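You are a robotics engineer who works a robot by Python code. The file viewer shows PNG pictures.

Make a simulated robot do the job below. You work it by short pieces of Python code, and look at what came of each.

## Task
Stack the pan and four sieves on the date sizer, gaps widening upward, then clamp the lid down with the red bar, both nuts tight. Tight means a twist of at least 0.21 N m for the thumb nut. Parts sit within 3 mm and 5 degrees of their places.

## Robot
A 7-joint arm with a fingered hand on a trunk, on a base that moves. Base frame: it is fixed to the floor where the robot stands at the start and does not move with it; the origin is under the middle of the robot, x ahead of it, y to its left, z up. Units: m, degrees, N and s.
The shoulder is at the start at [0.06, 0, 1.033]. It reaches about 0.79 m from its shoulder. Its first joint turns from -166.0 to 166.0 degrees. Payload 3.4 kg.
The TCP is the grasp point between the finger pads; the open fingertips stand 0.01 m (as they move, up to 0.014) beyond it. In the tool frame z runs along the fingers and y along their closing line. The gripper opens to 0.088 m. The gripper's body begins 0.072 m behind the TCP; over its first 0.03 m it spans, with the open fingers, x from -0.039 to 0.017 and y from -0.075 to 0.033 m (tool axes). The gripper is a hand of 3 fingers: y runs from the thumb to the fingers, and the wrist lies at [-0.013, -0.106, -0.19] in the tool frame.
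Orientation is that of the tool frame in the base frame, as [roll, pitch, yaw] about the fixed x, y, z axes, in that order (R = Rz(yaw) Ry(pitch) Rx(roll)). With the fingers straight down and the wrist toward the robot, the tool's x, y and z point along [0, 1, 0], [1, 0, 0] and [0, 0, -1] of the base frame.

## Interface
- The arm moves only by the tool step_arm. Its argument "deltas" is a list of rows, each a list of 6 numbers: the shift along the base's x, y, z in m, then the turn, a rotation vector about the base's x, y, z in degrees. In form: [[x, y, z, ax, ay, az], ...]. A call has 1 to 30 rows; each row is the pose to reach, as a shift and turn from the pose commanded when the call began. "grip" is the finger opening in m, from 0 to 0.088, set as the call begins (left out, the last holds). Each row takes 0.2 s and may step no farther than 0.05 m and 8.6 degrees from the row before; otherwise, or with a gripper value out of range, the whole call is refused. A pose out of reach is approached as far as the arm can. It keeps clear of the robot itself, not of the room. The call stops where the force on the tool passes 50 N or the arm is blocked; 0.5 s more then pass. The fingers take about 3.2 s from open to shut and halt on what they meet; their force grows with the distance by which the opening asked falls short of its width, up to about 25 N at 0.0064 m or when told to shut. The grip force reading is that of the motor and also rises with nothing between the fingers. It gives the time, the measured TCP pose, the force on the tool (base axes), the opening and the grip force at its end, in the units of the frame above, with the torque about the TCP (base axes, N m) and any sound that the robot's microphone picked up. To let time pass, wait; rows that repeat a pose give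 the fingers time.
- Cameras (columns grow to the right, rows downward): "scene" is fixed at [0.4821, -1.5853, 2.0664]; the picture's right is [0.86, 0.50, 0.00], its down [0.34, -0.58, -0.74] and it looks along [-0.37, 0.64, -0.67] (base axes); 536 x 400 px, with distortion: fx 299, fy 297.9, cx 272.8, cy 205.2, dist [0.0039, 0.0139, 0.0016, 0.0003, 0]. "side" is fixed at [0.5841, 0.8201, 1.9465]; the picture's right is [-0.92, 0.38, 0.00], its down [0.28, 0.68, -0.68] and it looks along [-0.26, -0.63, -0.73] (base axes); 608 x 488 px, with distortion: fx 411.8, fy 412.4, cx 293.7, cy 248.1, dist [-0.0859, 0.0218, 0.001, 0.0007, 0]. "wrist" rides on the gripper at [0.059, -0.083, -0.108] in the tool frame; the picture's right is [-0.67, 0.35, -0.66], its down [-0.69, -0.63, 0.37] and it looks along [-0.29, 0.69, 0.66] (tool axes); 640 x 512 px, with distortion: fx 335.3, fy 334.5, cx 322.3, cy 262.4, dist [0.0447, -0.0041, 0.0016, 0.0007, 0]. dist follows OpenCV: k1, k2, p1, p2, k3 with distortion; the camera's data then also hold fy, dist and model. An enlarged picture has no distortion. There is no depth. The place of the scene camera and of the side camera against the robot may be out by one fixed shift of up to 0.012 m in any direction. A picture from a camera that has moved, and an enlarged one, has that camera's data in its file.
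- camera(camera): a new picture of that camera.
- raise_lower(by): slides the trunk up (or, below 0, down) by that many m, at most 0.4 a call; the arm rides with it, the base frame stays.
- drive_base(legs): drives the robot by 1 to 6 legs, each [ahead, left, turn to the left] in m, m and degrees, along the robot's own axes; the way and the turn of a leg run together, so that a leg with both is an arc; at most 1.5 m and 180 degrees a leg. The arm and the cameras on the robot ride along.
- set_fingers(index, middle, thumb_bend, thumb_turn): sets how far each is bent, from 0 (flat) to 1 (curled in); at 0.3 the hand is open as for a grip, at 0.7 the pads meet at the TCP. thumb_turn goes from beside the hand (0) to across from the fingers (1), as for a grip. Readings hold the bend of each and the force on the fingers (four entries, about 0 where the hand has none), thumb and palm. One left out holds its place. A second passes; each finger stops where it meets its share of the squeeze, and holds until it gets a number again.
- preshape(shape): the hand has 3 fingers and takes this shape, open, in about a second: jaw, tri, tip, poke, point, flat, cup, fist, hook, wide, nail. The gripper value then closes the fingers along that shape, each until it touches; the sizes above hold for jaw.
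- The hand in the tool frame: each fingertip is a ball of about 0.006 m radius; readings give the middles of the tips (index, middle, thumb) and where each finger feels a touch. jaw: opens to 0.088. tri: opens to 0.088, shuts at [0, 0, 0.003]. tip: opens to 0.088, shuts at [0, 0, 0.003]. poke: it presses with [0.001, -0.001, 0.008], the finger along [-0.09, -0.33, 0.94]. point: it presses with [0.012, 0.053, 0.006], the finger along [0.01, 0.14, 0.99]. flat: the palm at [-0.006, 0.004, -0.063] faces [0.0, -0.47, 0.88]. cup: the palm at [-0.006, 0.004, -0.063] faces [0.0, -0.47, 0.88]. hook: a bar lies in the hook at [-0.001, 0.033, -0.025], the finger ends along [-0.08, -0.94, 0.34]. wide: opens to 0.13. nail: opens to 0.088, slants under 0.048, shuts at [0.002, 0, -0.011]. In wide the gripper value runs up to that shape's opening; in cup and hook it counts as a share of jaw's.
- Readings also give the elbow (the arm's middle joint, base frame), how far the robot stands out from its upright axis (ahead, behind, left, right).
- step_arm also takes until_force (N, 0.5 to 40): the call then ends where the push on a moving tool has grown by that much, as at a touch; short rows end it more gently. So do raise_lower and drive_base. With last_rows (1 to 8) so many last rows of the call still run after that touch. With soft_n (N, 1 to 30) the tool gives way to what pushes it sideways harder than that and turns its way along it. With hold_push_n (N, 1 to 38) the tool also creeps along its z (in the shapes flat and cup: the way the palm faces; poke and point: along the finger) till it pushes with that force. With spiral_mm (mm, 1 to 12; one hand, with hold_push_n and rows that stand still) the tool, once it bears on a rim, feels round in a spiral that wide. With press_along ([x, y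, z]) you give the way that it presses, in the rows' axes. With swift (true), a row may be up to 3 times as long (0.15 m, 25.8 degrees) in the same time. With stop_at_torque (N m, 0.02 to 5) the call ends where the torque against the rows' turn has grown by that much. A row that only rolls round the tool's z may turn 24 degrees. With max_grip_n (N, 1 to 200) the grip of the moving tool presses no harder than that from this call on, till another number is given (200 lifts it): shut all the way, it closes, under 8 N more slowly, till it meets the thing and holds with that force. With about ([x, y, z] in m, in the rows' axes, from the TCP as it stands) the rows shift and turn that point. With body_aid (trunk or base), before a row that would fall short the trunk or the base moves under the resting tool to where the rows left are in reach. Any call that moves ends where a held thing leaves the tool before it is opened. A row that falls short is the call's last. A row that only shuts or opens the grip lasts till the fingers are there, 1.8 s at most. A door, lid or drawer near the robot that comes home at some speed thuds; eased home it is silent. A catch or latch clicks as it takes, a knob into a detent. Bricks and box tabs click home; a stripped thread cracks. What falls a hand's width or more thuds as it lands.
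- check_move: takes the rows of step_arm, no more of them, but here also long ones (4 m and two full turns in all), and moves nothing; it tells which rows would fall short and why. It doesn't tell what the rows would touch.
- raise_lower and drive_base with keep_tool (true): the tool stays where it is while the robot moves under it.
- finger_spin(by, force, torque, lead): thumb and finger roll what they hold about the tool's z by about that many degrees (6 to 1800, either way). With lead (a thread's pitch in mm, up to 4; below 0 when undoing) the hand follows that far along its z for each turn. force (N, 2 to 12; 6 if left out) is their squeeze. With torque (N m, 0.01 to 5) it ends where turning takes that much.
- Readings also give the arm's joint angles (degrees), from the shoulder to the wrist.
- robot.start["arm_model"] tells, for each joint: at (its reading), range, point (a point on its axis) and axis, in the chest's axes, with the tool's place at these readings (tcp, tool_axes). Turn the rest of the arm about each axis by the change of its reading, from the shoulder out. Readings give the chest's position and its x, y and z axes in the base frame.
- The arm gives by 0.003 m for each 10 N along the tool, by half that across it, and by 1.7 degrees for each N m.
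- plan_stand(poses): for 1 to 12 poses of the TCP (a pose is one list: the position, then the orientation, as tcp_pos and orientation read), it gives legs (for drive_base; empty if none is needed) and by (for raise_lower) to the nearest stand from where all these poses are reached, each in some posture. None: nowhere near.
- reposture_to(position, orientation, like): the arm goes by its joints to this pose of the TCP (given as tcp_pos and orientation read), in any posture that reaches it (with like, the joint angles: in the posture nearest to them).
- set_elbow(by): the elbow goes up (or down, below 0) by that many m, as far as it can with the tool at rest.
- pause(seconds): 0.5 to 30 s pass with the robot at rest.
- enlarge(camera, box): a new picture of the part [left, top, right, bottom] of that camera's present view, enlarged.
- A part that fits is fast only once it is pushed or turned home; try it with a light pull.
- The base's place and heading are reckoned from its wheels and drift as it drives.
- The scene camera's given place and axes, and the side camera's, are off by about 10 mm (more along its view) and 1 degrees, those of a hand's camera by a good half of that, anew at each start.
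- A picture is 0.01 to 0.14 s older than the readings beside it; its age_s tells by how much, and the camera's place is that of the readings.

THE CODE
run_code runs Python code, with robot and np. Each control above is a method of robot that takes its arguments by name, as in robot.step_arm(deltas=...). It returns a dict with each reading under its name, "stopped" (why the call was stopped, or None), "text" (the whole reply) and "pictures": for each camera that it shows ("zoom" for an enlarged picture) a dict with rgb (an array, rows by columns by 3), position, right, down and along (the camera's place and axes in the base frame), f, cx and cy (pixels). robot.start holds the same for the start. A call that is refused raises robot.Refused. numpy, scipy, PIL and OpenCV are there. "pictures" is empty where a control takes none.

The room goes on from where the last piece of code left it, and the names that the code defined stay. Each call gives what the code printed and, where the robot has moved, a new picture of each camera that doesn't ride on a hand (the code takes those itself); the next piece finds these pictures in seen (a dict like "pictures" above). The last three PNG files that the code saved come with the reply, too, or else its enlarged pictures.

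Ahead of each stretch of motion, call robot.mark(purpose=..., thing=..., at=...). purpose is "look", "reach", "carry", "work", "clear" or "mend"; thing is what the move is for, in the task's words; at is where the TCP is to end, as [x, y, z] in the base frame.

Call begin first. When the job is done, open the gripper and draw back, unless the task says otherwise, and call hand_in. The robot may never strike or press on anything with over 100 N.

Request:
begin()

```text
The code runs in /workdir/runs/start0.
t: 0.0
tcp_pos: [0.3479, -0.1973, 1.2351]
orientation: [-179.9, 0.0, 90.0]
ft_force: [0.9, 0.6, -0.5]
torque: [-0.03, 0.0, 0.03]
finger_gap: 0.0875
gripper_force: 0.1
shape: jaw
bend: [0.3, 0.3, 0.3, 0.97]
finger forces: [0.0, 0.1, 0.1, 0.0, 0.1, 0.0]
fingertips: [[0.0056, 0.049, 0.0021], [-0.0088, 0.0501, 0.0033], [-0.0004, -0.0504, 0.0012]]
joint angles: [2.6, -11.7, -36.9, 80.7, 16.4, 80.0, -39.5]
elbow: [0.0339, -0.0185, 1.2952]
trunk travel left (down, up): [-0.506, 0.084]
robot x, y, heading: [0.0001, 0.0055, 0.2]
stands out: [0.412, 0.245, 0.24, 0.259]
chest position: [-0.0013, -0.001, 1.0322]
chest axes: [[1.0, 0.0, 0.0007], [0.0, 1.0, -0.0003], [-0.0007, 0.0003, 1.0]]
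at 0 s; pictures: scene, side
```

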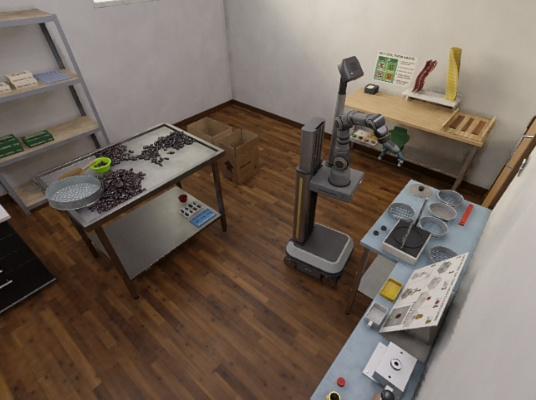

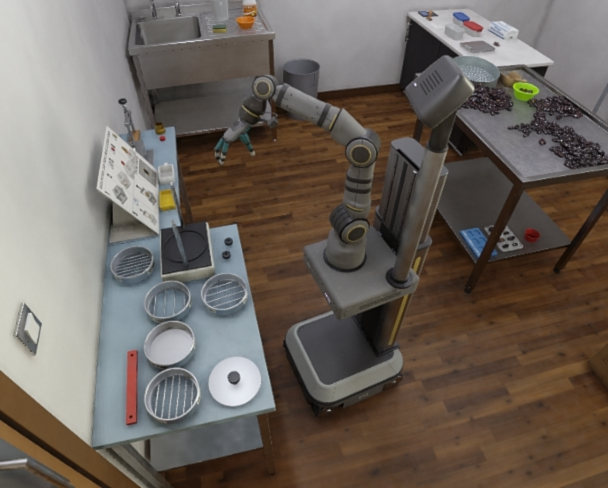

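```python
from PIL import Image
import cv2, json
def save(p,name):
    Image.fromarray(np.asarray(p['rgb']).astype(np.uint8)).save(name)
print(robot.start.keys())
print(robot.start['arm_model'])
for k,v in robot.start['pictures'].items(): print(k,{a:b for a,b in v.items() if a!='rgb'})
r=robot.enlarge(camera='side',box=[85,205,290,440]); Z1=r['pictures']['zoom']; save(Z1,'z1.png'); print(r['text'])
r=robot.enlarge(camera='scene',box=[360,165,495,280]); Z2=r['pictures']['zoom']; save(Z2,'z2.png'); print(r['text'])
r=robot.camera(camera='wrist'); W0=r['pictures']['wrist']; save(W0,'w0.png'); print({a:b for a,b in W0.items() if a!='rgb'})
```

```text
dict_keys(['stopped', 'text', 't', 'tcp_pos', 'orientation', 'ft_force', 'torque', 'finger_gap', 'gripper_force', 'shape', 'bend', 'finger forces', 'fingertips', 'joint angles', 'elbow', 'trunk travel left (down, up)', 'robot x, y, heading', 'stands out', 'chest position', 'chest axes', 'pictures', 'arm_model'])
{'at': [2.63, -11.73, -36.93, 80.69, 16.39, 80.01, -39.52], 'range': [[-164.0, 164.0], [-84.0, 118.0], [-147.0, 147.0], [2.0, 147.0], [-164.0, 164.0], [-115.0, 115.0], [-172.0, 172.0]], 'point': [[0.0606, -0.0002, -0.1532], [0.0607, -0.0003, 0.0003], [0.0449, 0.0004, 0.0768], [0.0339, -0.0197, 0.2608], [0.0936, -0.0781, 0.3246], [0.2439, -0.2104, 0.3918], [0.286, -0.2104, 0.3359]], 'axis': [[-0.0007, 0.0003, -1.0], [0.0459, 0.9989, 0.0002], [-0.2024, 0.0091, 0.9793], [0.6245, 0.7715, 0.1219], [0.7117, -0.6264, 0.318], [0.5083, 0.7717, 0.3823], [0.601, 0.0001, -0.7992]], 'slides': [False, False, False, False, False, False, False], 'tcp': [0.3496, -0.1977, 0.2019], 'tool_axes': [[-0.0003, 1.0, -0.0002], [1.0, 0.0003, -0.001], [-0.001, -0.0002, -1.0]]}
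scene {'position': array([ 0.4821, -1.5853,  2.0664]), 'right': array([0.8642, 0.5031, 0.    ]), 'down': array([ 0.3367, -0.5784, -0.743 ]), 'along': array([-0.3738,  0.6421, -0.6693]), 'f': 299.0, 'cx': 272.8, 'cy': 205.2, 'fy': 297.9, 'dist': array([0.0039, 0.0139, 0.0016, 0.0003, 0.    ]), 'model': 'radial', 'age_s': 0.018}
wrist {'position': array([ 0.2644, -0.1391,  1.3424]), 'right': array([ 0.3486, -0.6703,  0.6552]), 'down': array([-0.6295, -0.6853, -0.3662]), 'along': array([ 0.6944, -0.2848, -0.6608]), 'f': 335.3, 'cx': 322.3, 'cy': 262.4, 'fy': 334.5, 'dist': array([ 0.0447, -0.0041,  0.0016,  0.0007,  0.    ]), 'model': 'radial', 'age_s': 0.037}
side {'position': array([0.5841, 0.8201, 1.9465]), 'right': array([-0.9249,  0.3802,  0.    ]), 'down': array([ 0.279 ,  0.6788, -0.6793]), 'along': array([-0.2583, -0.6283, -0.7339]), 'f': 411.8, 'cx': 293.7, 'cy': 248.1, 'fy': 412.4, 'dist': array([-0.0859,  0.0218,  0.001 ,  0.0007,  0.    ]), 'model': 'radial', 'age_s': 0.035}
2.00 times; it has an f, cx and cy of its own
3.43 times; it has an f, cx and cy of its own
{'position': array([ 0.2644, -0.1391,  1.3424]), 'right': array([ 0.3486, -0.6703,  0.6552]), 'down': array([-0.6295, -0.6853, -0.3662]), 'along': array([ 0.6944, -0.2848, -0.6608]), 'f': 335.3, 'cx': 322.3, 'cy': 262.4, 'fy': 334.5, 'dist': array([ 0.0447, -0.0041,  0.0016,  0.0007,  0.    ]), 'model': 'radial', 'age_s': 0.037}
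at 0 s; pictures: z1.png, z2.png, w0.png
```

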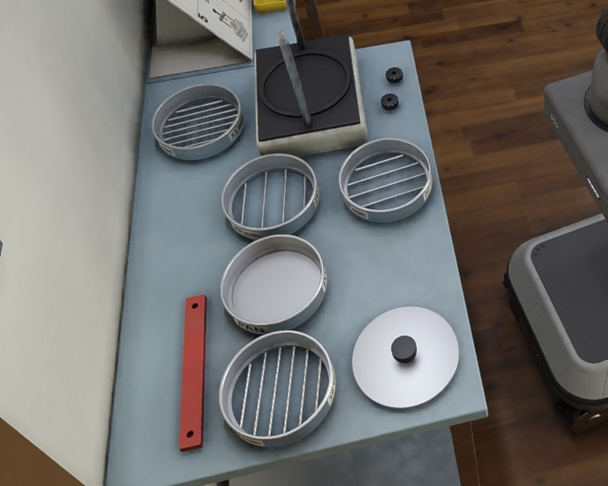

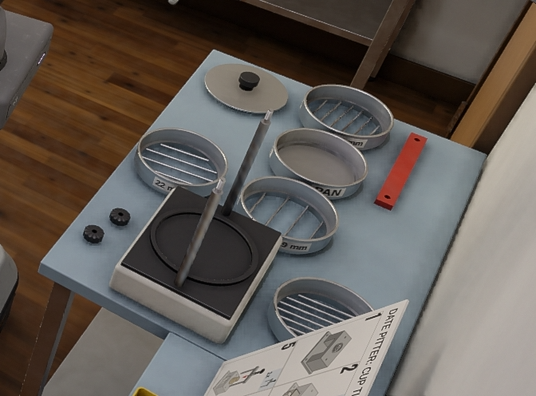

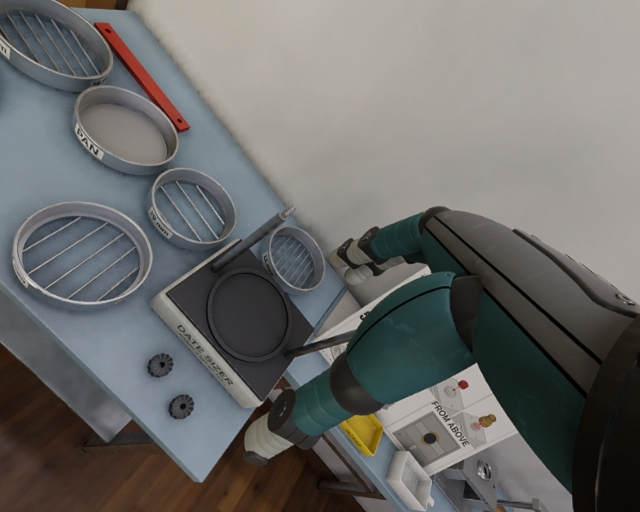

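```python
def zoom(cam,box,name=None):
    r=robot.enlarge(camera=cam,box=[int(b) for b in box]); z=r['pictures']['zoom']
    if name: save(z,name)
    return z
Za=zoom('side',[140,205,245,289],'a.png')
Zb=zoom('scene',[370,190,450,270],'b.png')
Zc=zoom('wrist',[135,190,375,430],'c.png')
for z in (Za,Zb,Zc): print({a:b for a,b in z.items() if a!='rgb'}, z['rgb'].shape)
```

```text
{'position': array([0.5841, 0.8201, 1.9465]), 'right': array([-0.9249,  0.3802,  0.    ]), 'down': array([ 0.279 ,  0.6788, -0.6793]), 'along': array([-0.2583, -0.6283, -0.7339]), 'f': 2338.2, 'cx': 885.0, 'cy': 250.0, 'age_s': 0.035} (486, 608, 3)
{'position': array([ 0.4821, -1.5853,  2.0664]), 'right': array([0.8642, 0.5031, 0.    ]), 'down': array([ 0.3367, -0.5784, -0.743 ]), 'along': array([-0.3738,  0.6421, -0.6693]), 'f': 1474.6, 'cx': -406.7, 'cy': 75.8, 'age_s': 0.018} (396, 536, 3)
{'position': array([ 0.2644, -0.1391,  1.3424]), 'right': array([ 0.3486, -0.6703,  0.6552]), 'down': array([-0.6295, -0.6853, -0.3662]), 'along': array([ 0.6944, -0.2848, -0.6608]), 'f': 721.2, 'cx': 462.2, 'cy': 155.7, 'age_s': 0.037} (512, 640, 3)
at 0 s; pictures: a.png, b.png, c.png
```

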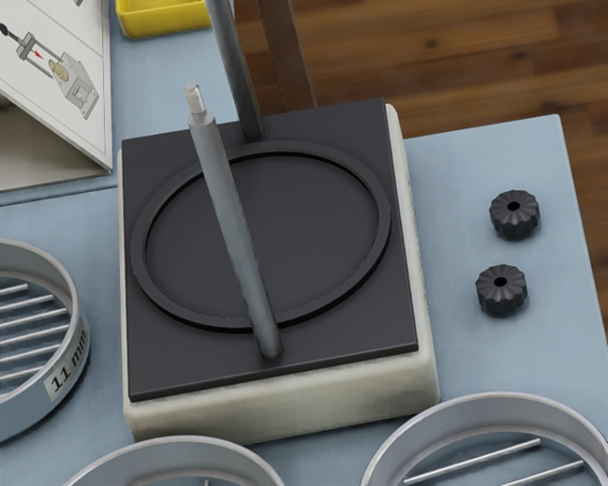

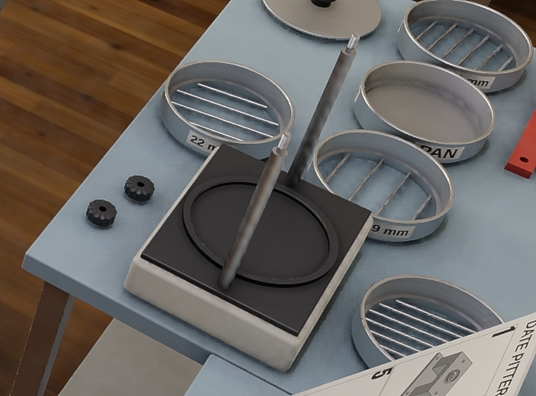

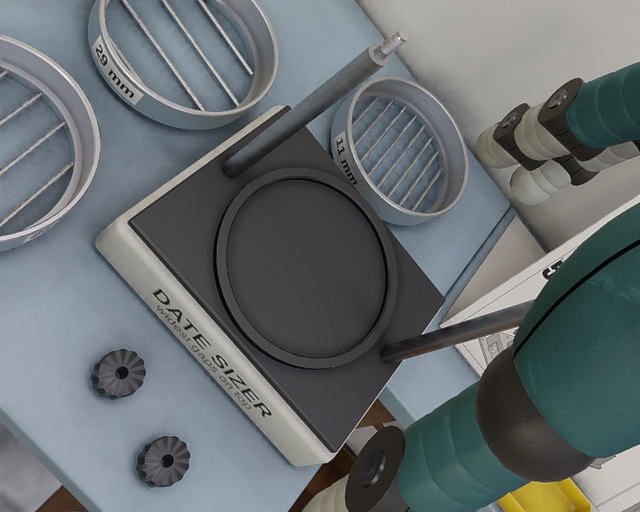

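```python
Zd=zoom('side',[115,335,235,431],'a.png')
Ze=zoom('side',[135,260,255,356],'b.png')
Zf=zoom('wrist',[0,0,220,176],'c.png')
```

```text
at 0 s; pictures: a.png, b.png, c.png
```

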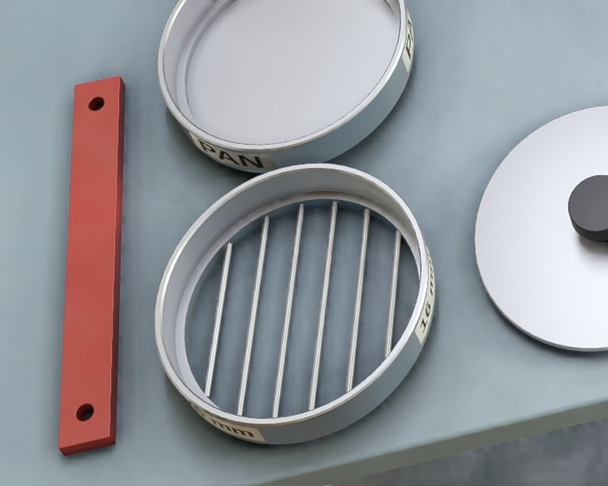

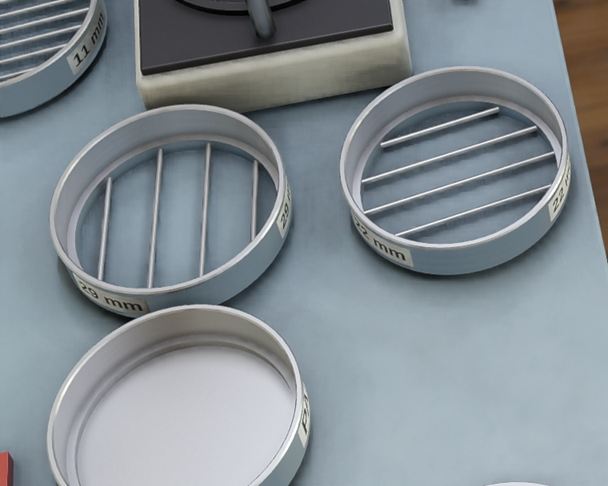

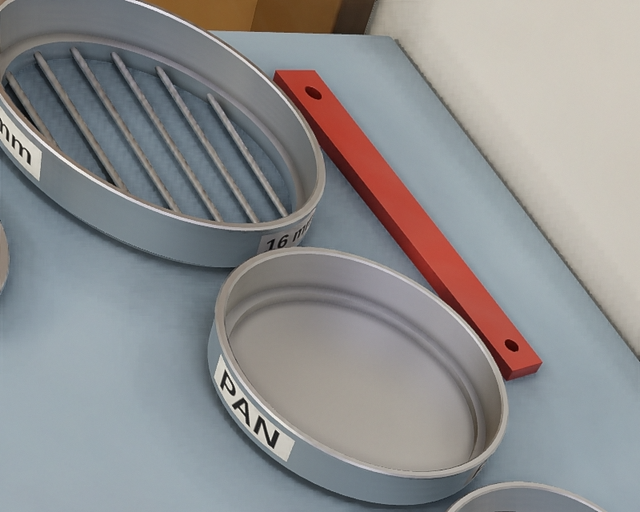

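```python
from scipy.spatial.transform import Rotation as Rot
from scipy.optimize import least_squares
np.set_printoptions(precision=4,suppress=True,linewidth=160)
def camR(p):
    M=np.array([p['right'],p['down'],p['along']],float).T
    U,_,Vt=np.linalg.svd(M); return U@Vt
def ray(p,uv):
    K=np.array([[p['f'],0,p['cx']],[0,p.get('fy',p['f']),p['cy']],[0,0,1.]])
    d=np.array(p.get('dist',np.zeros(5)),float)
    n=cv2.undistortPoints(np.array([[uv]],float),K,d)[0,0]
    v=camR(p)@np.array([n[0],n[1],1.]); return np.array(p['position'],float),v/np.linalg.norm(v)
def proj(p,X):
    X=np.atleast_2d(np.array(X,float))
    K=np.array([[p['f'],0,p['cx']],[0,p.get('fy',p['f']),p['cy']],[0,0,1.]])
    d=np.array(p.get('dist',np.zeros(5)),float)
    Xc=(X-np.array(p['position']))@camR(p)
    uv,_=cv2.projectPoints(Xc,np.zeros(3),np.zeros(3),K,d)
    return uv[:,0,:]
def tri(obs):
    A=np.zeros((3,3));b=np.zeros(3);rs=[ray(p,uv) for p,uv in obs]
    for o,v in rs:
        M=np.eye(3)-np.outer(v,v);A+=M;b+=M@o
    X=np.linalg.solve(A,b)
    return X,[round(float(np.linalg.norm(np.cross(X-o,v))),4) for o,v in rs]
def onz(p,uv,z):
    o,v=ray(p,uv); return o+v*(z-o[2])/v[2]
pts={
'postA_top':[(Za,(192,86)),(Zb,(354,37)),(Zc,(402,37))],
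'nut1':[(Za,(501,282)),(Zb,(139,185)),(Zc,(122,372))],
'nut2':[(Za,(513,206)),(Zb,(101,210)),(Zc,(168,461))],
'postA_base':[(Za,(272,353)),(Zb,(295,181)),(Zc,(232,169))],
'postB_base':[(Za,(254,136)),(Zb,(227,285)),(Zc,(388,354))],
'plate_nearleft':[(Za,(418,344)),(Zb,(222,146)),(Zc,(130,221))],
'plate_nearright':[(Za,(383,98)),(Zb,(141,252)),(Zc,(336,453))],
'plate_farright':[(Za,(122,141)),(Zb,(298,331)),(Zc,(445,298))],
'plate_farleft':[(Za,(129,395)),(Zb,(371,211)),(Zc,(291,107))],
'hole1':[(Zd,(96,103)),(Z2,(386,197)),(Zf,(511,345))],
'hole2':[(Zd,(85,412)),(Z2,(416.5,140)),(Zf,(313,93))],
}
for k,o in pts.items(): print(k,*tri(o), tri(o[:2])[0], tri([o[0],o[2]])[0])
```

```text
postA_top [ 0.5791 -0.1853  1.0735] [0.0015, 0.0009, 0.0015] [ 0.579  -0.1836  1.0731] [ 0.5799 -0.1861  1.0723]
nut1 [ 0.4304 -0.2234  0.8106] [0.0035, 0.0013, 0.0024] [ 0.4295 -0.2222  0.8097] [ 0.4296 -0.2232  0.8111]
nut2 [ 0.4032 -0.2859  0.8111] [0.0026, 0.0012, 0.0016] [ 0.4026 -0.2851  0.8104] [ 0.4025 -0.2856  0.8118]
postA_base [ 0.5818 -0.1812  0.8559] [0.0044, 0.0041, 0.0042] [ 0.5821 -0.177   0.8558] [ 0.5813 -0.1839  0.8514]
postB_base [ 0.5506 -0.3737  0.855 ] [0.0029, 0.0028, 0.0031] [ 0.5512 -0.3707  0.8543] [ 0.5504 -0.377   0.8508]
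plate_nearleft [ 0.498  -0.1562  0.8512] [0.0041, 0.0025, 0.0022] [ 0.4975 -0.1545  0.8506] [ 0.4967 -0.1563  0.8514]
plate_nearright [ 0.4611 -0.3735  0.8564] [0.0013, 0.0012, 0.0017] [ 0.4615 -0.372   0.856 ] [ 0.4612 -0.3761  0.8531]
plate_farright [ 0.6303 -0.3997  0.8558] [0.0019, 0.0012, 0.002] [ 0.6308 -0.3978  0.8555] [ 0.6321 -0.4033  0.8516]
plate_farleft [ 0.667  -0.1837  0.8537] [0.004, 0.0023, 0.0044] [ 0.6669 -0.1793  0.8529] [ 0.6685 -0.1865  0.849 ]
hole1 [0.8202 0.0606 0.8006] [0.0046, 0.0012, 0.0053] [0.8188 0.0639 0.7987] [0.8214 0.0601 0.799 ]
hole2 [0.8538 0.2546 0.7986] [0.0066, 0.0002, 0.0065] [0.8517 0.2578 0.796 ] [0.8538 0.2546 0.7984]
at 0 s; pictures: none, as the robot has not moved
```

```python
zoom('side',[200,85,300,165],'a.png')
zoom('scene',[355,110,425,180],'b.png')
zoom('wrist',[220,190,540,480],'c.png');
```

```text
at 0 s; pictures: a.png, b.png, c.png
```

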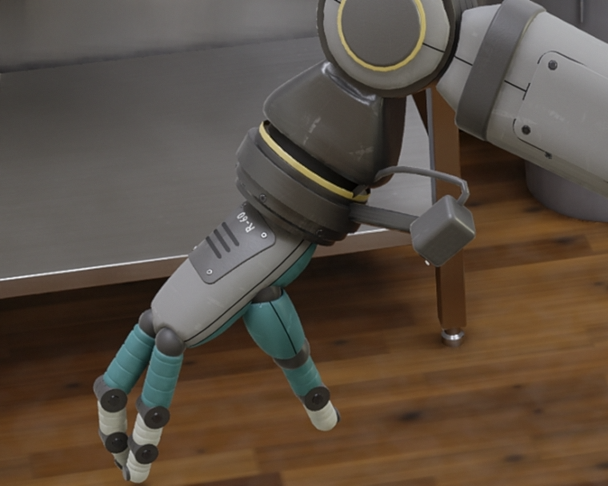

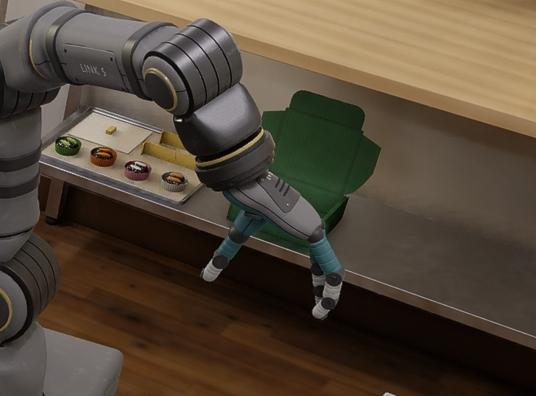

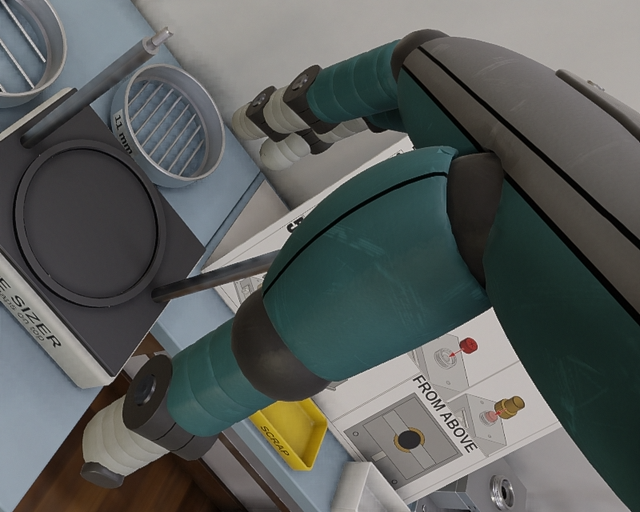

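```python
def circ(c,r,n=120,nrm=None):
    t=np.linspace(0,2*np.pi,n,endpoint=False)
    P=np.c_[r*np.cos(t),r*np.sin(t),np.zeros(n)]
    if nrm is not None:
        nrm=np.array(nrm,float)/np.linalg.norm(nrm); ax=np.cross([0,0,1],nrm); s=np.linalg.norm(ax)
        if s>1e-9: P=Rot.from_rotvec(ax/s*np.arctan2(s,nrm[2])).apply(P)
    return P+np.array(c)
def fitcirc(obs,x0,fixz=None,fixr=None):
    def res(x):
        z=x[2] if fixz is None else fixz; r=x[3] if fixr is None else fixr
        return [np.linalg.norm(onz(p,uv,z)[:2]-x[:2])-r for p,l in obs for uv in l]
    s=least_squares(res,x0); x=s.x.copy()
    if fixz is not None:x[2]=fixz
    if fixr is not None:x[3]=fixr
    return x,np.std(s.fun)
def overlay(p,curves,name,scale=1,pts=[]):
    im=np.ascontiguousarray(np.asarray(p['rgb']).astype(np.uint8))
    if scale!=1: im=cv2.resize(im,None,fx=scale,fy=scale,interpolation=cv2.INTER_CUBIC)
    else: im=im.copy()
    cols=[(255,0,0),(0,255,0),(255,255,0),(0,255,255),(255,0,255),(255,128,0)]
    for i,c in enumerate(curves):
        for u in proj(p,c):
            u=(u+0.5)*scale-0.5
            if abs(u[0])<1e4 and abs(u[1])<1e4: cv2.circle(im,(int(round(u[0])),int(round(u[1]))),1,cols[i%6],-1)
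    for u in pts:
        u=(np.array(u)+0.5)*scale-0.5
        cv2.circle(im,(int(round(u[0])),int(round(u[1]))),1,(0,0,255),-1)
    Image.fromarray(im).save(name); return im
rim={
's29':[(Ze,[(50,220),(90,138),(190,104),(260,128),(286,180),(250,252),(140,295),(75,272)]),(Zb,[(313,160),(366,129),(430,157),(454,196),(400,226),(345,205)]),(W0,[(150,196),(184,167),(220,184),(237,216),(206,243),(170,229)])],
's22':[(Ze,[(340,165),(380,92),(465,66),(540,92),(568,150),(535,212),(445,246),(365,220)]),(Zb,[(161,95),(215,61),(270,80),(297,120)]),(W0,[(12,250),(35,214),(80,201),(130,220),(153,260),(130,294),(85,305),(30,283)])],
'pan':[(Z1,[(220,290),(240,249),(280,234),(315,247),(326,272),(305,310),(265,326),(232,314)]),(Zb,[(358,90),(412,61),(470,85),(495,122),(445,147),(385,125)]),(Zf,[(215,310),(245,262),(310,247),(420,282),(490,350),(509,410),(480,463),(410,479),(300,440),(235,375)])],
's16':[(Zd,[(155,315),(200,212),(322,163),(400,195),(427,265),(385,370),(260,427),(180,390)]),(Zb,[(402,25),(450,0),(510,17),(533,50),(485,75),(425,55)]),(Zf,[(130,0),(250,57),(326,165),(300,218),(240,232),(120,202),(30,138)])],
's11':[(Z1,[(152,125),(168,97),(205,84),(232,91),(242,108),(225,137),(188,149),(162,142)]),(Zc,[(346,130),(360,88),(392,77),(440,103),(468,165),(455,203),(425,215),(370,185)]),(Zb,[(360,312),(378,283),(413,276),(470,295),(503,323)])],
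}
C={}
for k,o in rim.items():
    x0=np.r_[np.mean([onz(o[0][0],u,0.83) for u in o[0][1]],0),0.075]
    x,e=fitcirc(o,x0); C[k]=x; print(k,x,e)
    for oo in o: print('    ',fitcirc([oo],x,fixz=0.83))
```

```text
s29 [ 0.6732 -0.0861  0.8291  0.0775] 0.002440669647787677
     (array([ 0.6705, -0.0833,  0.83  ,  0.0778]), np.float64(0.0009392843607028329))
     (array([ 0.6736, -0.0874,  0.83  ,  0.0771]), np.float64(0.0015477878084786067))
     (array([ 0.6751, -0.0892,  0.83  ,  0.077 ]), np.float64(0.0009229729818927594))
s22 [ 0.4873 -0.0474  0.8289  0.0771] 0.0028710530292265727
     (array([ 0.4834, -0.0448,  0.83  ,  0.0769]), np.float64(0.0007978900549575818))
     (array([ 0.4905, -0.0516,  0.83  ,  0.0795]), np.float64(0.00023439520032008586))
     (array([ 0.4893, -0.0494,  0.83  ,  0.0763]), np.float64(0.0010153439573884547))
pan [0.7007 0.0765 0.8275 0.0782] 0.003841929051582139
     (array([0.6951, 0.0823, 0.83  , 0.0785]), np.float64(0.001140875458428138))
     (array([0.6993, 0.0727, 0.83  , 0.0774]), np.float64(0.0008868913004377424))
     (array([0.7033, 0.0731, 0.83  , 0.0777]), np.float64(0.0008508062017064649))
s16 [0.7277 0.2427 0.8262 0.0787] 0.004164625149924613
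     (array([0.7219, 0.2478, 0.83  , 0.0776]), np.float64(0.0006876374419046943))
     (array([0.7286, 0.2352, 0.83  , 0.0779]), np.float64(0.0025775385271809563))
     (array([0.7298, 0.2373, 0.83  , 0.0784]), np.float64(0.0019501015014759414))
s11 [ 0.7606 -0.3017  0.8285  0.0771] 0.0023055747489693825
     (array([ 0.759 , -0.2974,  0.83  ,  0.0776]), np.float64(0.0012202105226452355))
     (array([ 0.7605, -0.3042,  0.83  ,  0.076 ]), np.float64(0.0007777394564524331))
     (array([ 0.7593, -0.3   ,  0.83  ,  0.0752]), np.float64(0.00037569304621169205))
at 0 s; pictures: none, as the robot has not moved
```

```python
Zg=zoom('side',[130,230,450,487],'a.png')
Zh=zoom('scene',[270,160,490,325],'b.png')
Zi=zoom('side',[80,110,280,270],'c.png')
```

```text
at 0 s; pictures: a.png, b.png, c.png
```

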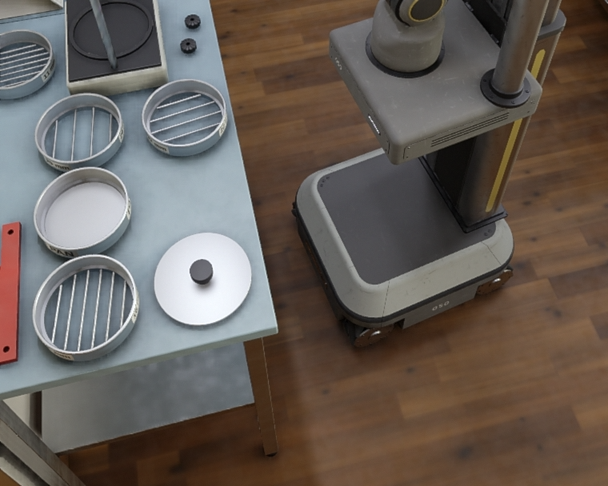

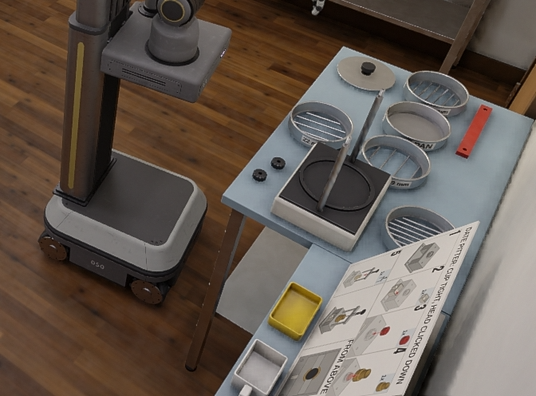

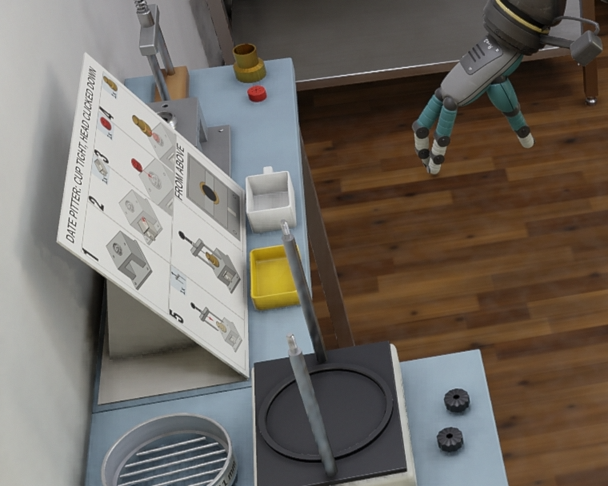

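```python
pts2={
'tab_nearleft':[(Zg,(277,328)),(Zh,(343,46))],
'tab_nearright':[(Za,(559,115)),(Zb,(25,253)),(W0,(200,481))],
'lidknob':[(Zg,(201,269)),(Zh,(368.5,66))],
'poster_top':[(Zi,(57,240)),(Zh,(478,221))],
'postB_top':[(Zi,(285,223)),(Zb,(286,135))],
'chest_fr':[(Zg,(330,33)),(Zh,(198,88))],
'chest_fl':[(Zg,(399,147)),(Zh,(231,29))],
}
for k,o in pts2.items(): print(k,*tri(o))
print('poster bottom',onz(Zi,(249,378),0.79))
print('leg',onz(Zg,(271,455),0),onz(Zh,(191,369),0))
for z in (0.15,0.2,0.25): print(z,onz(Zg,(296,200),z),onz(Zg,(338,300),z),onz(Zh,(178,268),z),onz(Zh,(206,203),z), 'shelf',onz(Zh,(217,312),z),onz(Zg,(254,403),z))
print('wall',onz(Zh,(533,120),0.79),onz(Zi,(94,412),0.79))
```

```text
tab_nearleft [0.4662 0.3782 0.7835] [0.0058, 0.0058]
tab_nearright [ 0.3456 -0.3753  0.7927] [0.003, 0.0018, 0.0016]
lidknob [0.5477 0.2595 0.8216] [0.0049, 0.0049]
poster_top [ 0.7942 -0.4603  1.0602] [0.004, 0.004]
postB_top [ 0.5475 -0.3727  1.0751] [0.0007, 0.0007]
chest_fr [ 0.1734 -0.103   0.8515] [0.0084, 0.0084]
chest_fl [0.1694 0.1927 0.8553] [0.0071, 0.0071]
poster bottom [ 0.6455 -0.4454  0.79  ]
leg [0.4935 0.3517 0.    ] [ 0.4021 -0.3611  0.    ]
0.15 [ 0.2239 -0.1669  0.15  ] [0.2305 0.1302 0.15  ] [ 0.2535 -0.141   0.15  ] [0.2415 0.1663 0.15  ] shelf [ 0.4129 -0.2336  0.15  ] [0.4995 0.2753 0.15  ]
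0.2 [ 0.234  -0.1394  0.2   ] [0.2403 0.1494 0.2   ] [ 0.2595 -0.1787  0.2   ] [0.2478 0.1206 0.2   ] shelf [ 0.4147 -0.2689  0.2   ] [0.5018 0.2905 0.2   ]
0.25 [ 0.244  -0.1119  0.25  ] [0.2502 0.1686 0.25  ] [ 0.2655 -0.2163  0.25  ] [0.2541 0.0749 0.25  ] shelf [ 0.4165 -0.3041  0.25  ] [0.5042 0.3056 0.25  ]
wall [0.9682 0.2852 0.79  ] [ 0.8446 -0.4593  0.79  ]
at 0 s; pictures: none, as the robot has not moved
```

```python
PSI=-9.2
U=np.array([np.cos(np.radians(PSI)),np.sin(np.radians(PSI)),0]); V=np.array([-U[1],U[0],0]); ZZ=np.array([0,0,1.])
R0=np.array([[0,1,0],[1,0,0],[0,0,-1.]]).T
def Rt(head,tilt=0,roll=0): return (Rot.from_euler('z',head,degrees=True)*Rot.from_euler('y',-tilt,degrees=True)*Rot.from_euler('x',roll,degrees=True)).as_matrix()@R0
def rpy(R): return Rot.from_matrix(R).as_euler('xyz',degrees=True)
def hv(h): return np.array([np.cos(np.radians(h)),np.sin(np.radians(h)),0])
SC=np.array([0.5645,-0.279,0.853])
poses={
'pan':(np.r_[C['pan'][:2],0.812]-0.076*hv(PSI),Rt(PSI,12)),
's11':(np.r_[C['s11'][:2],0.812]-0.076*hv(PSI-60),Rt(PSI-60,12)),
's16':(np.r_[C['s16'][:2],0.812]-0.076*hv(PSI),Rt(PSI,12)),
's22':(np.r_[C['s22'][:2],0.812]-0.076*hv(PSI),Rt(PSI,12)),
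'low':(SC+ZZ*0.02-0.076*hv(PSI),Rt(PSI,12)),
'high':(SC+ZZ*0.27-0.076*hv(PSI),Rt(PSI,12)),
'lid':(np.array([0.548,0.26,0.81]),Rt(PSI,0)),
'bar':(np.array([0.837,0.158,0.80]),Rt(PSI,0)),
'bartop':(SC+ZZ*0.25,Rt(PSI,0)),
'nut2':(np.array([0.403,-0.286,0.80]),Rt(PSI,0)),
'postB':(np.array([0.5475,-0.3727,1.1]),Rt(PSI-30,0)),
}
r=robot.plan_stand(poses=[list(map(float,np.r_[p,rpy(R)])) for p,R in poses.values()]); print(r['text'])
AM=robot.start['arm_model']
AP=np.array(AM['point']);AA=np.array(AM['axis']);AA/=np.linalg.norm(AA,axis=1)[:,None];Q0=np.array(AM['at']);RG=np.array(AM['range'])
def fk(q):
    R=np.eye(3);t=np.zeros(3);pts=[]
    for i in range(7):
        pts.append(R@AP[i]+t)
        Ri=Rot.from_rotvec(AA[i]*np.radians(q[i]-Q0[i])).as_matrix()
        t=t+R@(AP[i]-Ri@AP[i]);R=R@Ri
    return R@np.array(AM['tcp'])+t,R@np.array(AM['tool_axes']).T,np.array(pts)
def ik(p,R,q0):
    def res(q):
        a,b,_=fk(q); return np.r_[(a-p)*1000,Rot.from_matrix(b@R.T).as_rotvec()*300,(q-q0)*0.01]
    s=least_squares(res,np.clip(q0,RG[:,0]+1,RG[:,1]-1),bounds=(RG[:,0],RG[:,1])); return s.x,np.linalg.norm(s.fun[:6])
for bx,by,bh in [(0.135,0.06,PSI),(0.12,0.02,PSI)]:
    print(bx,by)
    Rb=Rot.from_euler('z',bh,degrees=True).as_matrix(); ch=np.array([bx,by,1.032])
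    for k,(p,R) in poses.items():
        q,e=ik(Rb.T@(p-ch),Rb.T@R,Q0); P=fk(q)[2]
        print('  ',k,q.round(0),round(e,1),'wristdist',round(np.linalg.norm(P[5]-P[1]),3),'elbow',(Rb@P[3]+ch).round(2))
```

```text
legs: None
by: None
0.135 0.06
   pan [-26.  26.  -7. 132.  27. -28.  -9.] 0.0 wristdist 0.297 elbow [0.34 0.09 1.25]
   s11 [-26.  77. -63.  72.  31.  27.  49.] 0.0 wristdist 0.503 elbow [0.45 0.1  1.08]
   s16 [-91.  57. -56. 110.  55.   2.   9.] 0.0 wristdist 0.385 elbow [0.26 0.27 1.16]
   s22 [  82.   30.   35.  147.  117.   28. -172.] 99.6 wristdist 0.233 elbow [ 0.21 -0.11  1.24]
   low [  21.   26.  -37.  121.   94.   50. -127.] 0.0 wristdist 0.342 elbow [ 0.3  -0.04  1.25]
   high [  9.  -2. -45.  99.  45.  58. -70.] 0.0 wristdist 0.426 elbow [0.2  0.02 1.29]
   lid [-106.   46.  -61.  125.   43.   10.   21.] 0.0 wristdist 0.328 elbow [0.2  0.25 1.2 ]
   bar [-35.  72. -34.  49.  25.  31.  16.] 0.0 wristdist 0.549 elbow [0.43 0.15 1.09]
   bartop [ 17.  18. -32.  76.  40.  65. -56.] 0.0 wristdist 0.492 elbow [ 0.29 -0.01  1.27]
   nut2 [  34.   35.  -32.  120.   86.   48. -131.] 0.0 wristdist 0.349 elbow [ 0.31 -0.08  1.23]
   postB [ 22.  28. -36.  65.  33.  58. -29.] 0.0 wristdist 0.519 elbow [ 0.31 -0.04  1.25]
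0.12 0.02
   pan [-37.  29. -12. 127.  39. -25. -14.] 0.0 wristdist 0.32 elbow [0.32 0.08 1.24]
   s11 [-30.  78. -63.  70.  27.  31.  55.] 0.0 wristdist 0.507 elbow [0.43 0.08 1.07]
   s16 [-93.  66. -61. 100.  44.  11.  27.] 0.0 wristdist 0.421 elbow [0.23 0.25 1.12]
   s22 [  37.   23.   16.  147.  147.   29. -172.] 112.6 wristdist 0.233 elbow [ 0.28 -0.08  1.26]
   low [  11.   21.  -40.  128.   99.   46. -129.] 0.0 wristdist 0.314 elbow [ 0.28 -0.05  1.26]
   high [  0. -10. -43. 105.  34.  50. -60.] 0.0 wristdist 0.404 elbow [ 0.15 -0.01  1.29]
   lid [-105.   52.  -60.  115.   37.   16.   31.] 0.0 wristdist 0.366 elbow [0.19 0.23 1.18]
   bar [-32.  83. -35.  24.  19.  42.  27.] 0.0 wristdist 0.573 elbow [0.43 0.09 1.03]
   bartop [  9.  13. -33.  82.  35.  60. -50.] 0.0 wristdist 0.476 elbow [ 0.26 -0.04  1.28]
   nut2 [  24.   31.  -36.  128.   92.   46. -134.] 0.0 wristdist 0.317 elbow [ 0.3  -0.09  1.24]
   postB [ 13.  22. -38.  73.  28.  54. -24.] 0.0 wristdist 0.499 elbow [ 0.29 -0.06  1.26]
at 0 s; pictures: scene, side
```

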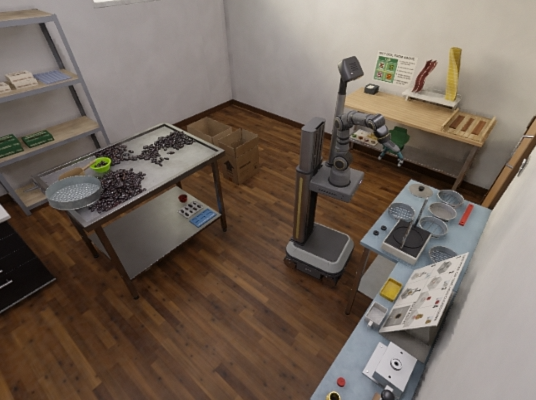

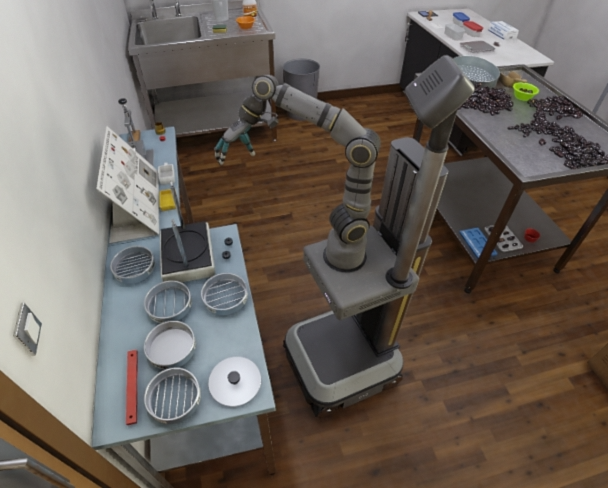

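```python
S=robot.start
def pose_of(r): return np.array(r['tcp_pos'],float),Rot.from_euler('xyz',r['orientation'],degrees=True).as_matrix()
P_cmd,R_cmd=pose_of(S)
def rows_for(wps,p0,Rr0):
    return [list(map(float,np.r_[p-p0,np.degrees(Rot.from_matrix(R@Rr0.T).as_rotvec())])) for p,R in wps]
def vcheck(wps,stand):
    bx,by,bh=stand; Rb=Rot.from_euler('z',bh,degrees=True).as_matrix(); t=np.array([bx,by,0])
    w=[(Rb.T@(p-t),Rb.T@R) for p,R in wps]
    return robot.check_move(deltas=rows_for(w,P_cmd,R_cmd))['text']
def seq(k,h,lev,tilt=12,hp=PSI):
    g=np.r_[C[k][:2],0.812]-0.076*hv(h); Rg=Rt(h,tilt); pl=SC-0.076*hv(hp); Rp=Rt(hp,tilt)
    return [(pl+ZZ*0.15,Rp),(g+ZZ*0.15,Rg),(g,Rg),(g+ZZ*0.2,Rg),(pl+ZZ*0.27,Rp),(pl+ZZ*(0.02+0.03*lev),Rp)]
for st in [(0.135,0.06,PSI),(0.13,0.03,PSI)]:
    print(st)
    for k,h,lev in [('pan',PSI,0),('s11',PSI-60,1),('s16',PSI,2),('s22',PSI-70,3),('s22',PSI+60,3),('s29',PSI,4),('s29',PSI-30,4)]:
        print('  ',k,h,vcheck(seq(k,h,lev),st).replace('\n',' | ')[:400])
```

```text
(0.135, 0.06, -9.2)
   pan -9.2 every row is in reach | fingertips at the last pose, as now bent (base frame): [[0.451, -0.261, 0.881], [0.453, -0.275, 0.88], [0.354, -0.266, 0.861]]
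   s11 -69.2 every row is in reach | fingertips at the last pose, as now bent (base frame): [[0.451, -0.261, 0.911], [0.453, -0.275, 0.91], [0.354, -0.266, 0.891]]
   s16 -9.2 every row is in reach | fingertips at the last pose, as now bent (base frame): [[0.451, -0.261, 0.941], [0.453, -0.275, 0.94], [0.354, -0.266, 0.921]]
   s22 -79.2 would fall short: row 2, 3, 4 (row 2: joint 4 at its end (1 is at the shoulder); short by 0.165 m and 39.0 degrees; another posture of the arm reaches the last pose; with body_aid the robot looks for a place from which the rows are in reach) | fingertips at the last pose, as now bent (base frame): [[0.451, -0.261, 0.971], [0.453, -0.275, 0.97], [0.354, -0.266, 0.951]]
   s22 50.8 every row is in reach | fingertips at the last pose, as now bent (base frame): [[0.451, -0.261, 0.971], [0.453, -0.275, 0.97], [0.354, -0.266, 0.951]]
   s29 -9.2 every row is in reach | fingertips at the last pose, as now bent (base frame): [[0.451, -0.261, 1.001], [0.453, -0.275, 1.0], [0.354, -0.266, 0.981]]
   s29 -39.2 every row is in reach | fingertips at the last pose, as now bent (base frame): [[0.451, -0.261, 1.001], [0.453, -0.275, 1.0], [0.354, -0.266, 0.981]]
(0.13, 0.03, -9.2)
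   pan -9.2 every row is in reach | fingertips at the last pose, as now bent (base frame): [[0.451, -0.231, 0.881], [0.453, -0.245, 0.88], [0.354, -0.236, 0.861]]
   s11 -69.2 every row is in reach | fingertips at the last pose, as now bent (base frame): [[0.451, -0.231, 0.911], [0.453, -0.245, 0.91], [0.354, -0.236, 0.891]]
   s16 -9.2 every row is in reach | fingertips at the last pose, as now bent (base frame): [[0.451, -0.231, 0.941], [0.453, -0.245, 0.94], [0.354, -0.236, 0.921]]
   s22 -79.2 would fall short: row 2, 3, 4, 5 (row 2: joint 4 at its end (1 is at the shoulder); short by 0.185 m and 44.0 degrees; another posture of the arm reaches the last pose; with body_aid the robot looks for a place from which the rows are in reach) | fingertips at the last pose, as now bent (base frame): [[0.451, -0.231, 0.971], [0.453, -0.245, 0.97], [0.354, -0.236, 0.951]]
   s22 50.8 every row is in reach | fingertips at the last pose, as now bent (base frame): [[0.451, -0.231, 0.971], [0.453, -0.245, 0.97], [0.354, -0.236, 0.951]]
   s29 -9.2 every row is in reach | fingertips at the last pose, as now bent (base frame): [[0.451, -0.231, 1.001], [0.453, -0.245, 1.0], [0.354, -0.236, 0.981]]
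   s29 -39.2 every row is in reach | fingertips at the last pose, as now bent (base frame): [[0.451, -0.231, 1.001], [0.453, -0.245, 1.0], [0.354, -0.236, 0.981]]
at 0 s; pictures: scene, side
```

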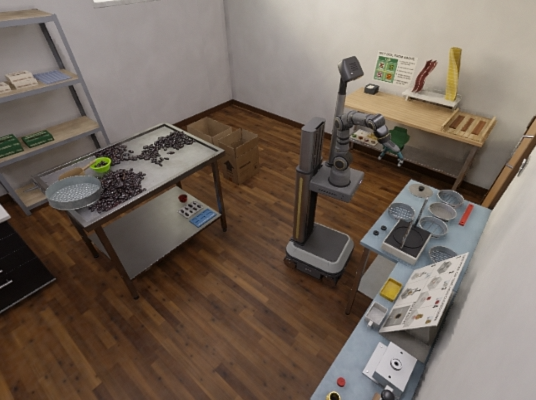

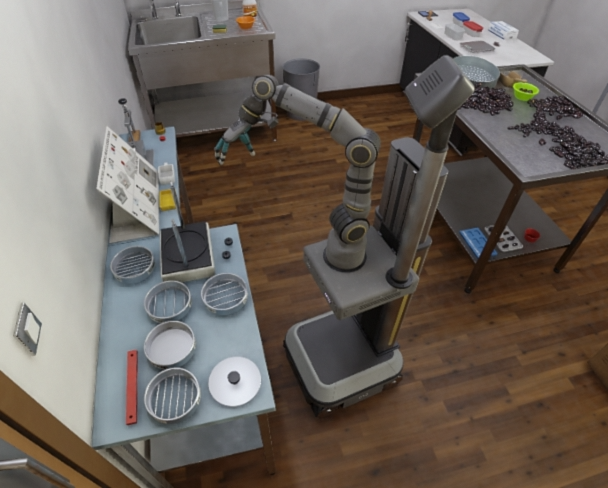

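```python
PA=np.array([0.579,-0.185,1.074]);PB=np.array([0.5475,-0.3727,1.074])
Rv=Rt(PSI,0)
for st in [(0.135,0.06,PSI),(0.14,0.04,PSI),(0.135,0.06,0)]:
    print(st)
    a=(SC-0.076*U+ZZ*0.25,Rt(PSI,12))
    L=np.array([0.548,0.26,0.81]);B=np.array([0.837,0.158,0.797]);N1=np.array([0.43,-0.223,0.80]);N2=np.array([0.403,-0.286,0.80])
    for k,w in [('lid',[a,(L+ZZ*0.15,Rv),(L,Rv),(L+ZZ*0.2,Rv),(SC+ZZ*0.28,Rv),(SC+ZZ*0.18,Rv)]),
                ('bar',[a,(B+ZZ*0.15,Rv),(B,Rv),(B+ZZ*0.15,Rv),(SC+ZZ*0.28,Rv),(SC+ZZ*0.2,Rv)]),
                ('n1',[a,(N1+ZZ*0.15,Rv),(N1,Rv),(N1+ZZ*0.3,Rv),(PA+ZZ*0.04,Rv),(PA,Rv)]),
                ('n2',[a,(N2+ZZ*0.15,Rv),(N2,Rv),(N2+ZZ*0.3,Rv),(PB+ZZ*0.04,Rv),(PB,Rv)]),
                ('s22_40',seq('s22',PSI+40,3)),('s22_50',seq('s22',PSI+50,3))]:
        print('  ',k,vcheck(w,st).split('\n')[0][:300])
```

```text
(0.135, 0.06, -9.2)
   lid every row is in reach
   bar every row is in reach
   n1 every row is in reach
   n2 every row is in reach
   s22_40 every row is in reach
   s22_50 every row is in reach
(0.14, 0.04, -9.2)
   lid every row is in reach
   bar every row is in reach
   n1 every row is in reach
   n2 every row is in reach
   s22_40 would fall short: row 3, 4 (row 3: joint 4 at its end (1 is at the shoulder); short by 0.09 m and 0.0 degrees; another posture of the arm reaches the last pose; with body_aid the robot looks for a place from which the rows are in reach)
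   s22_50 every row is in reach
(0.135, 0.06, 0)
   lid every row is in reach
   bar every row is in reach
   n1 every row is in reach
   n2 every row is in reach
   s22_40 every row is in reach
   s22_50 every row is in reach
at 0 s; pictures: scene, side
```

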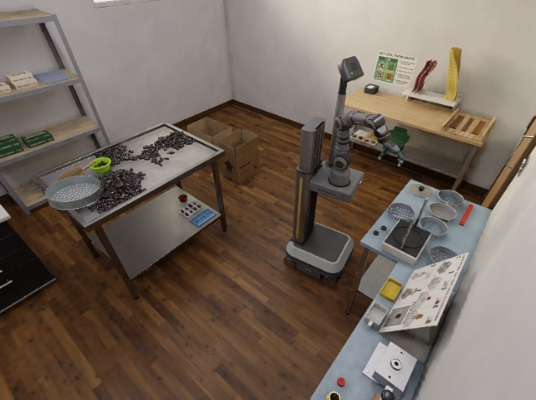

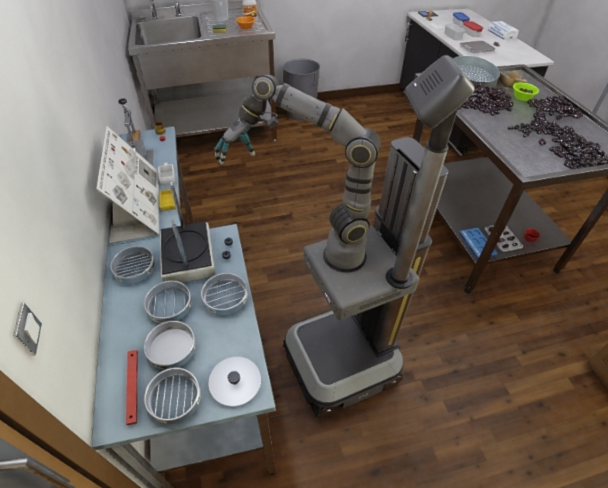

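```python
import time
SZ={'wrist':(640,512),'side':(608,488),'scene':(536,400)}
def cam(c): return robot.camera(camera=c)['pictures'][c]
def zat(c,X,size,name=None,full=None):
    full=full or cam(c); W,H=SZ[c]
    X=np.array(X,float); u=proj(full,X)[0]; d=(X-full['position'])@full['along']
    h=max(size*full['f']/d,H/6.); h=min(h,H); w=h*W/H
    l=np.clip(u[0]-w/2,0,W-w);t=np.clip(u[1]-h/2,0,H-h)
    return zoom(c,[round(l),round(t),round(l+w),round(t+h)],name)
def mosaic(c,box=None,k=3):
    full=cam(c);W,H=SZ[c]; box=box or [0,0,W,H]
    f=full['f']*k; cx=(full['cx']-box[0])*k; cy=(full['cy']-box[1])*k
    ow,oh=int((box[2]-box[0])*k),int((box[3]-box[1])*k)
    acc=np.zeros((oh,ow,3),np.float32);wt=np.zeros((oh,ow),np.float32)
    tw,th=int(W/k),int(H/k)
    nx=max(1,int(np.ceil((box[2]-box[0]-tw)/(tw*0.92)))+1);ny=max(1,int(np.ceil((box[3]-box[1]-th)/(th*0.92)))+1)
    for l in np.linspace(box[0],box[2]-tw,nx):
        for t in np.linspace(box[1],box[3]-th,ny):
            l=max(0,l);t=max(0,t)
            z=zoom(c,[l,t,l+tw,t+th]); s=f/z['f']
            M=np.array([[s,0,cx-s*z['cx']],[0,s,cy-s*z['cy']]])
            im=np.asarray(z['rgb']).astype(np.float32); hh,ww=im.shape[:2]
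            w=np.minimum.outer(np.minimum(np.arange(hh),np.arange(hh)[::-1]),np.minimum(np.arange(ww),np.arange(ww)[::-1])).clip(0,20).astype(np.float32)
            w2=cv2.warpAffine(w,M,(ow,oh)); acc+=cv2.warpAffine(im,M,(ow,oh),flags=cv2.INTER_CUBIC,borderMode=cv2.BORDER_REPLICATE)*w2[...,None]; wt+=w2
    out={a:full[a] for a in ('position','right','down','along')}
    out.update(rgb=(acc/np.maximum(wt,1e-6)[...,None]).clip(0,255).astype(np.uint8),f=f,cx=cx,cy=cy,cam=c)
    return out
t=time.time()
M0=mosaic('wrist',[0,0,420,512]); M0['tool']=pose_of(S); print(time.time()-t)
MS0=mosaic('side',[90,190,290,440],4); MC0=mosaic('scene',[355,170,495,275],5); print(time.time()-t)
save(M0,'a.png');save(MS0,'b.png');save(MC0,'c.png')
```

```text
7.901695489883423
13.593315839767456
at 0 s; pictures: a.png, b.png, c.png
```

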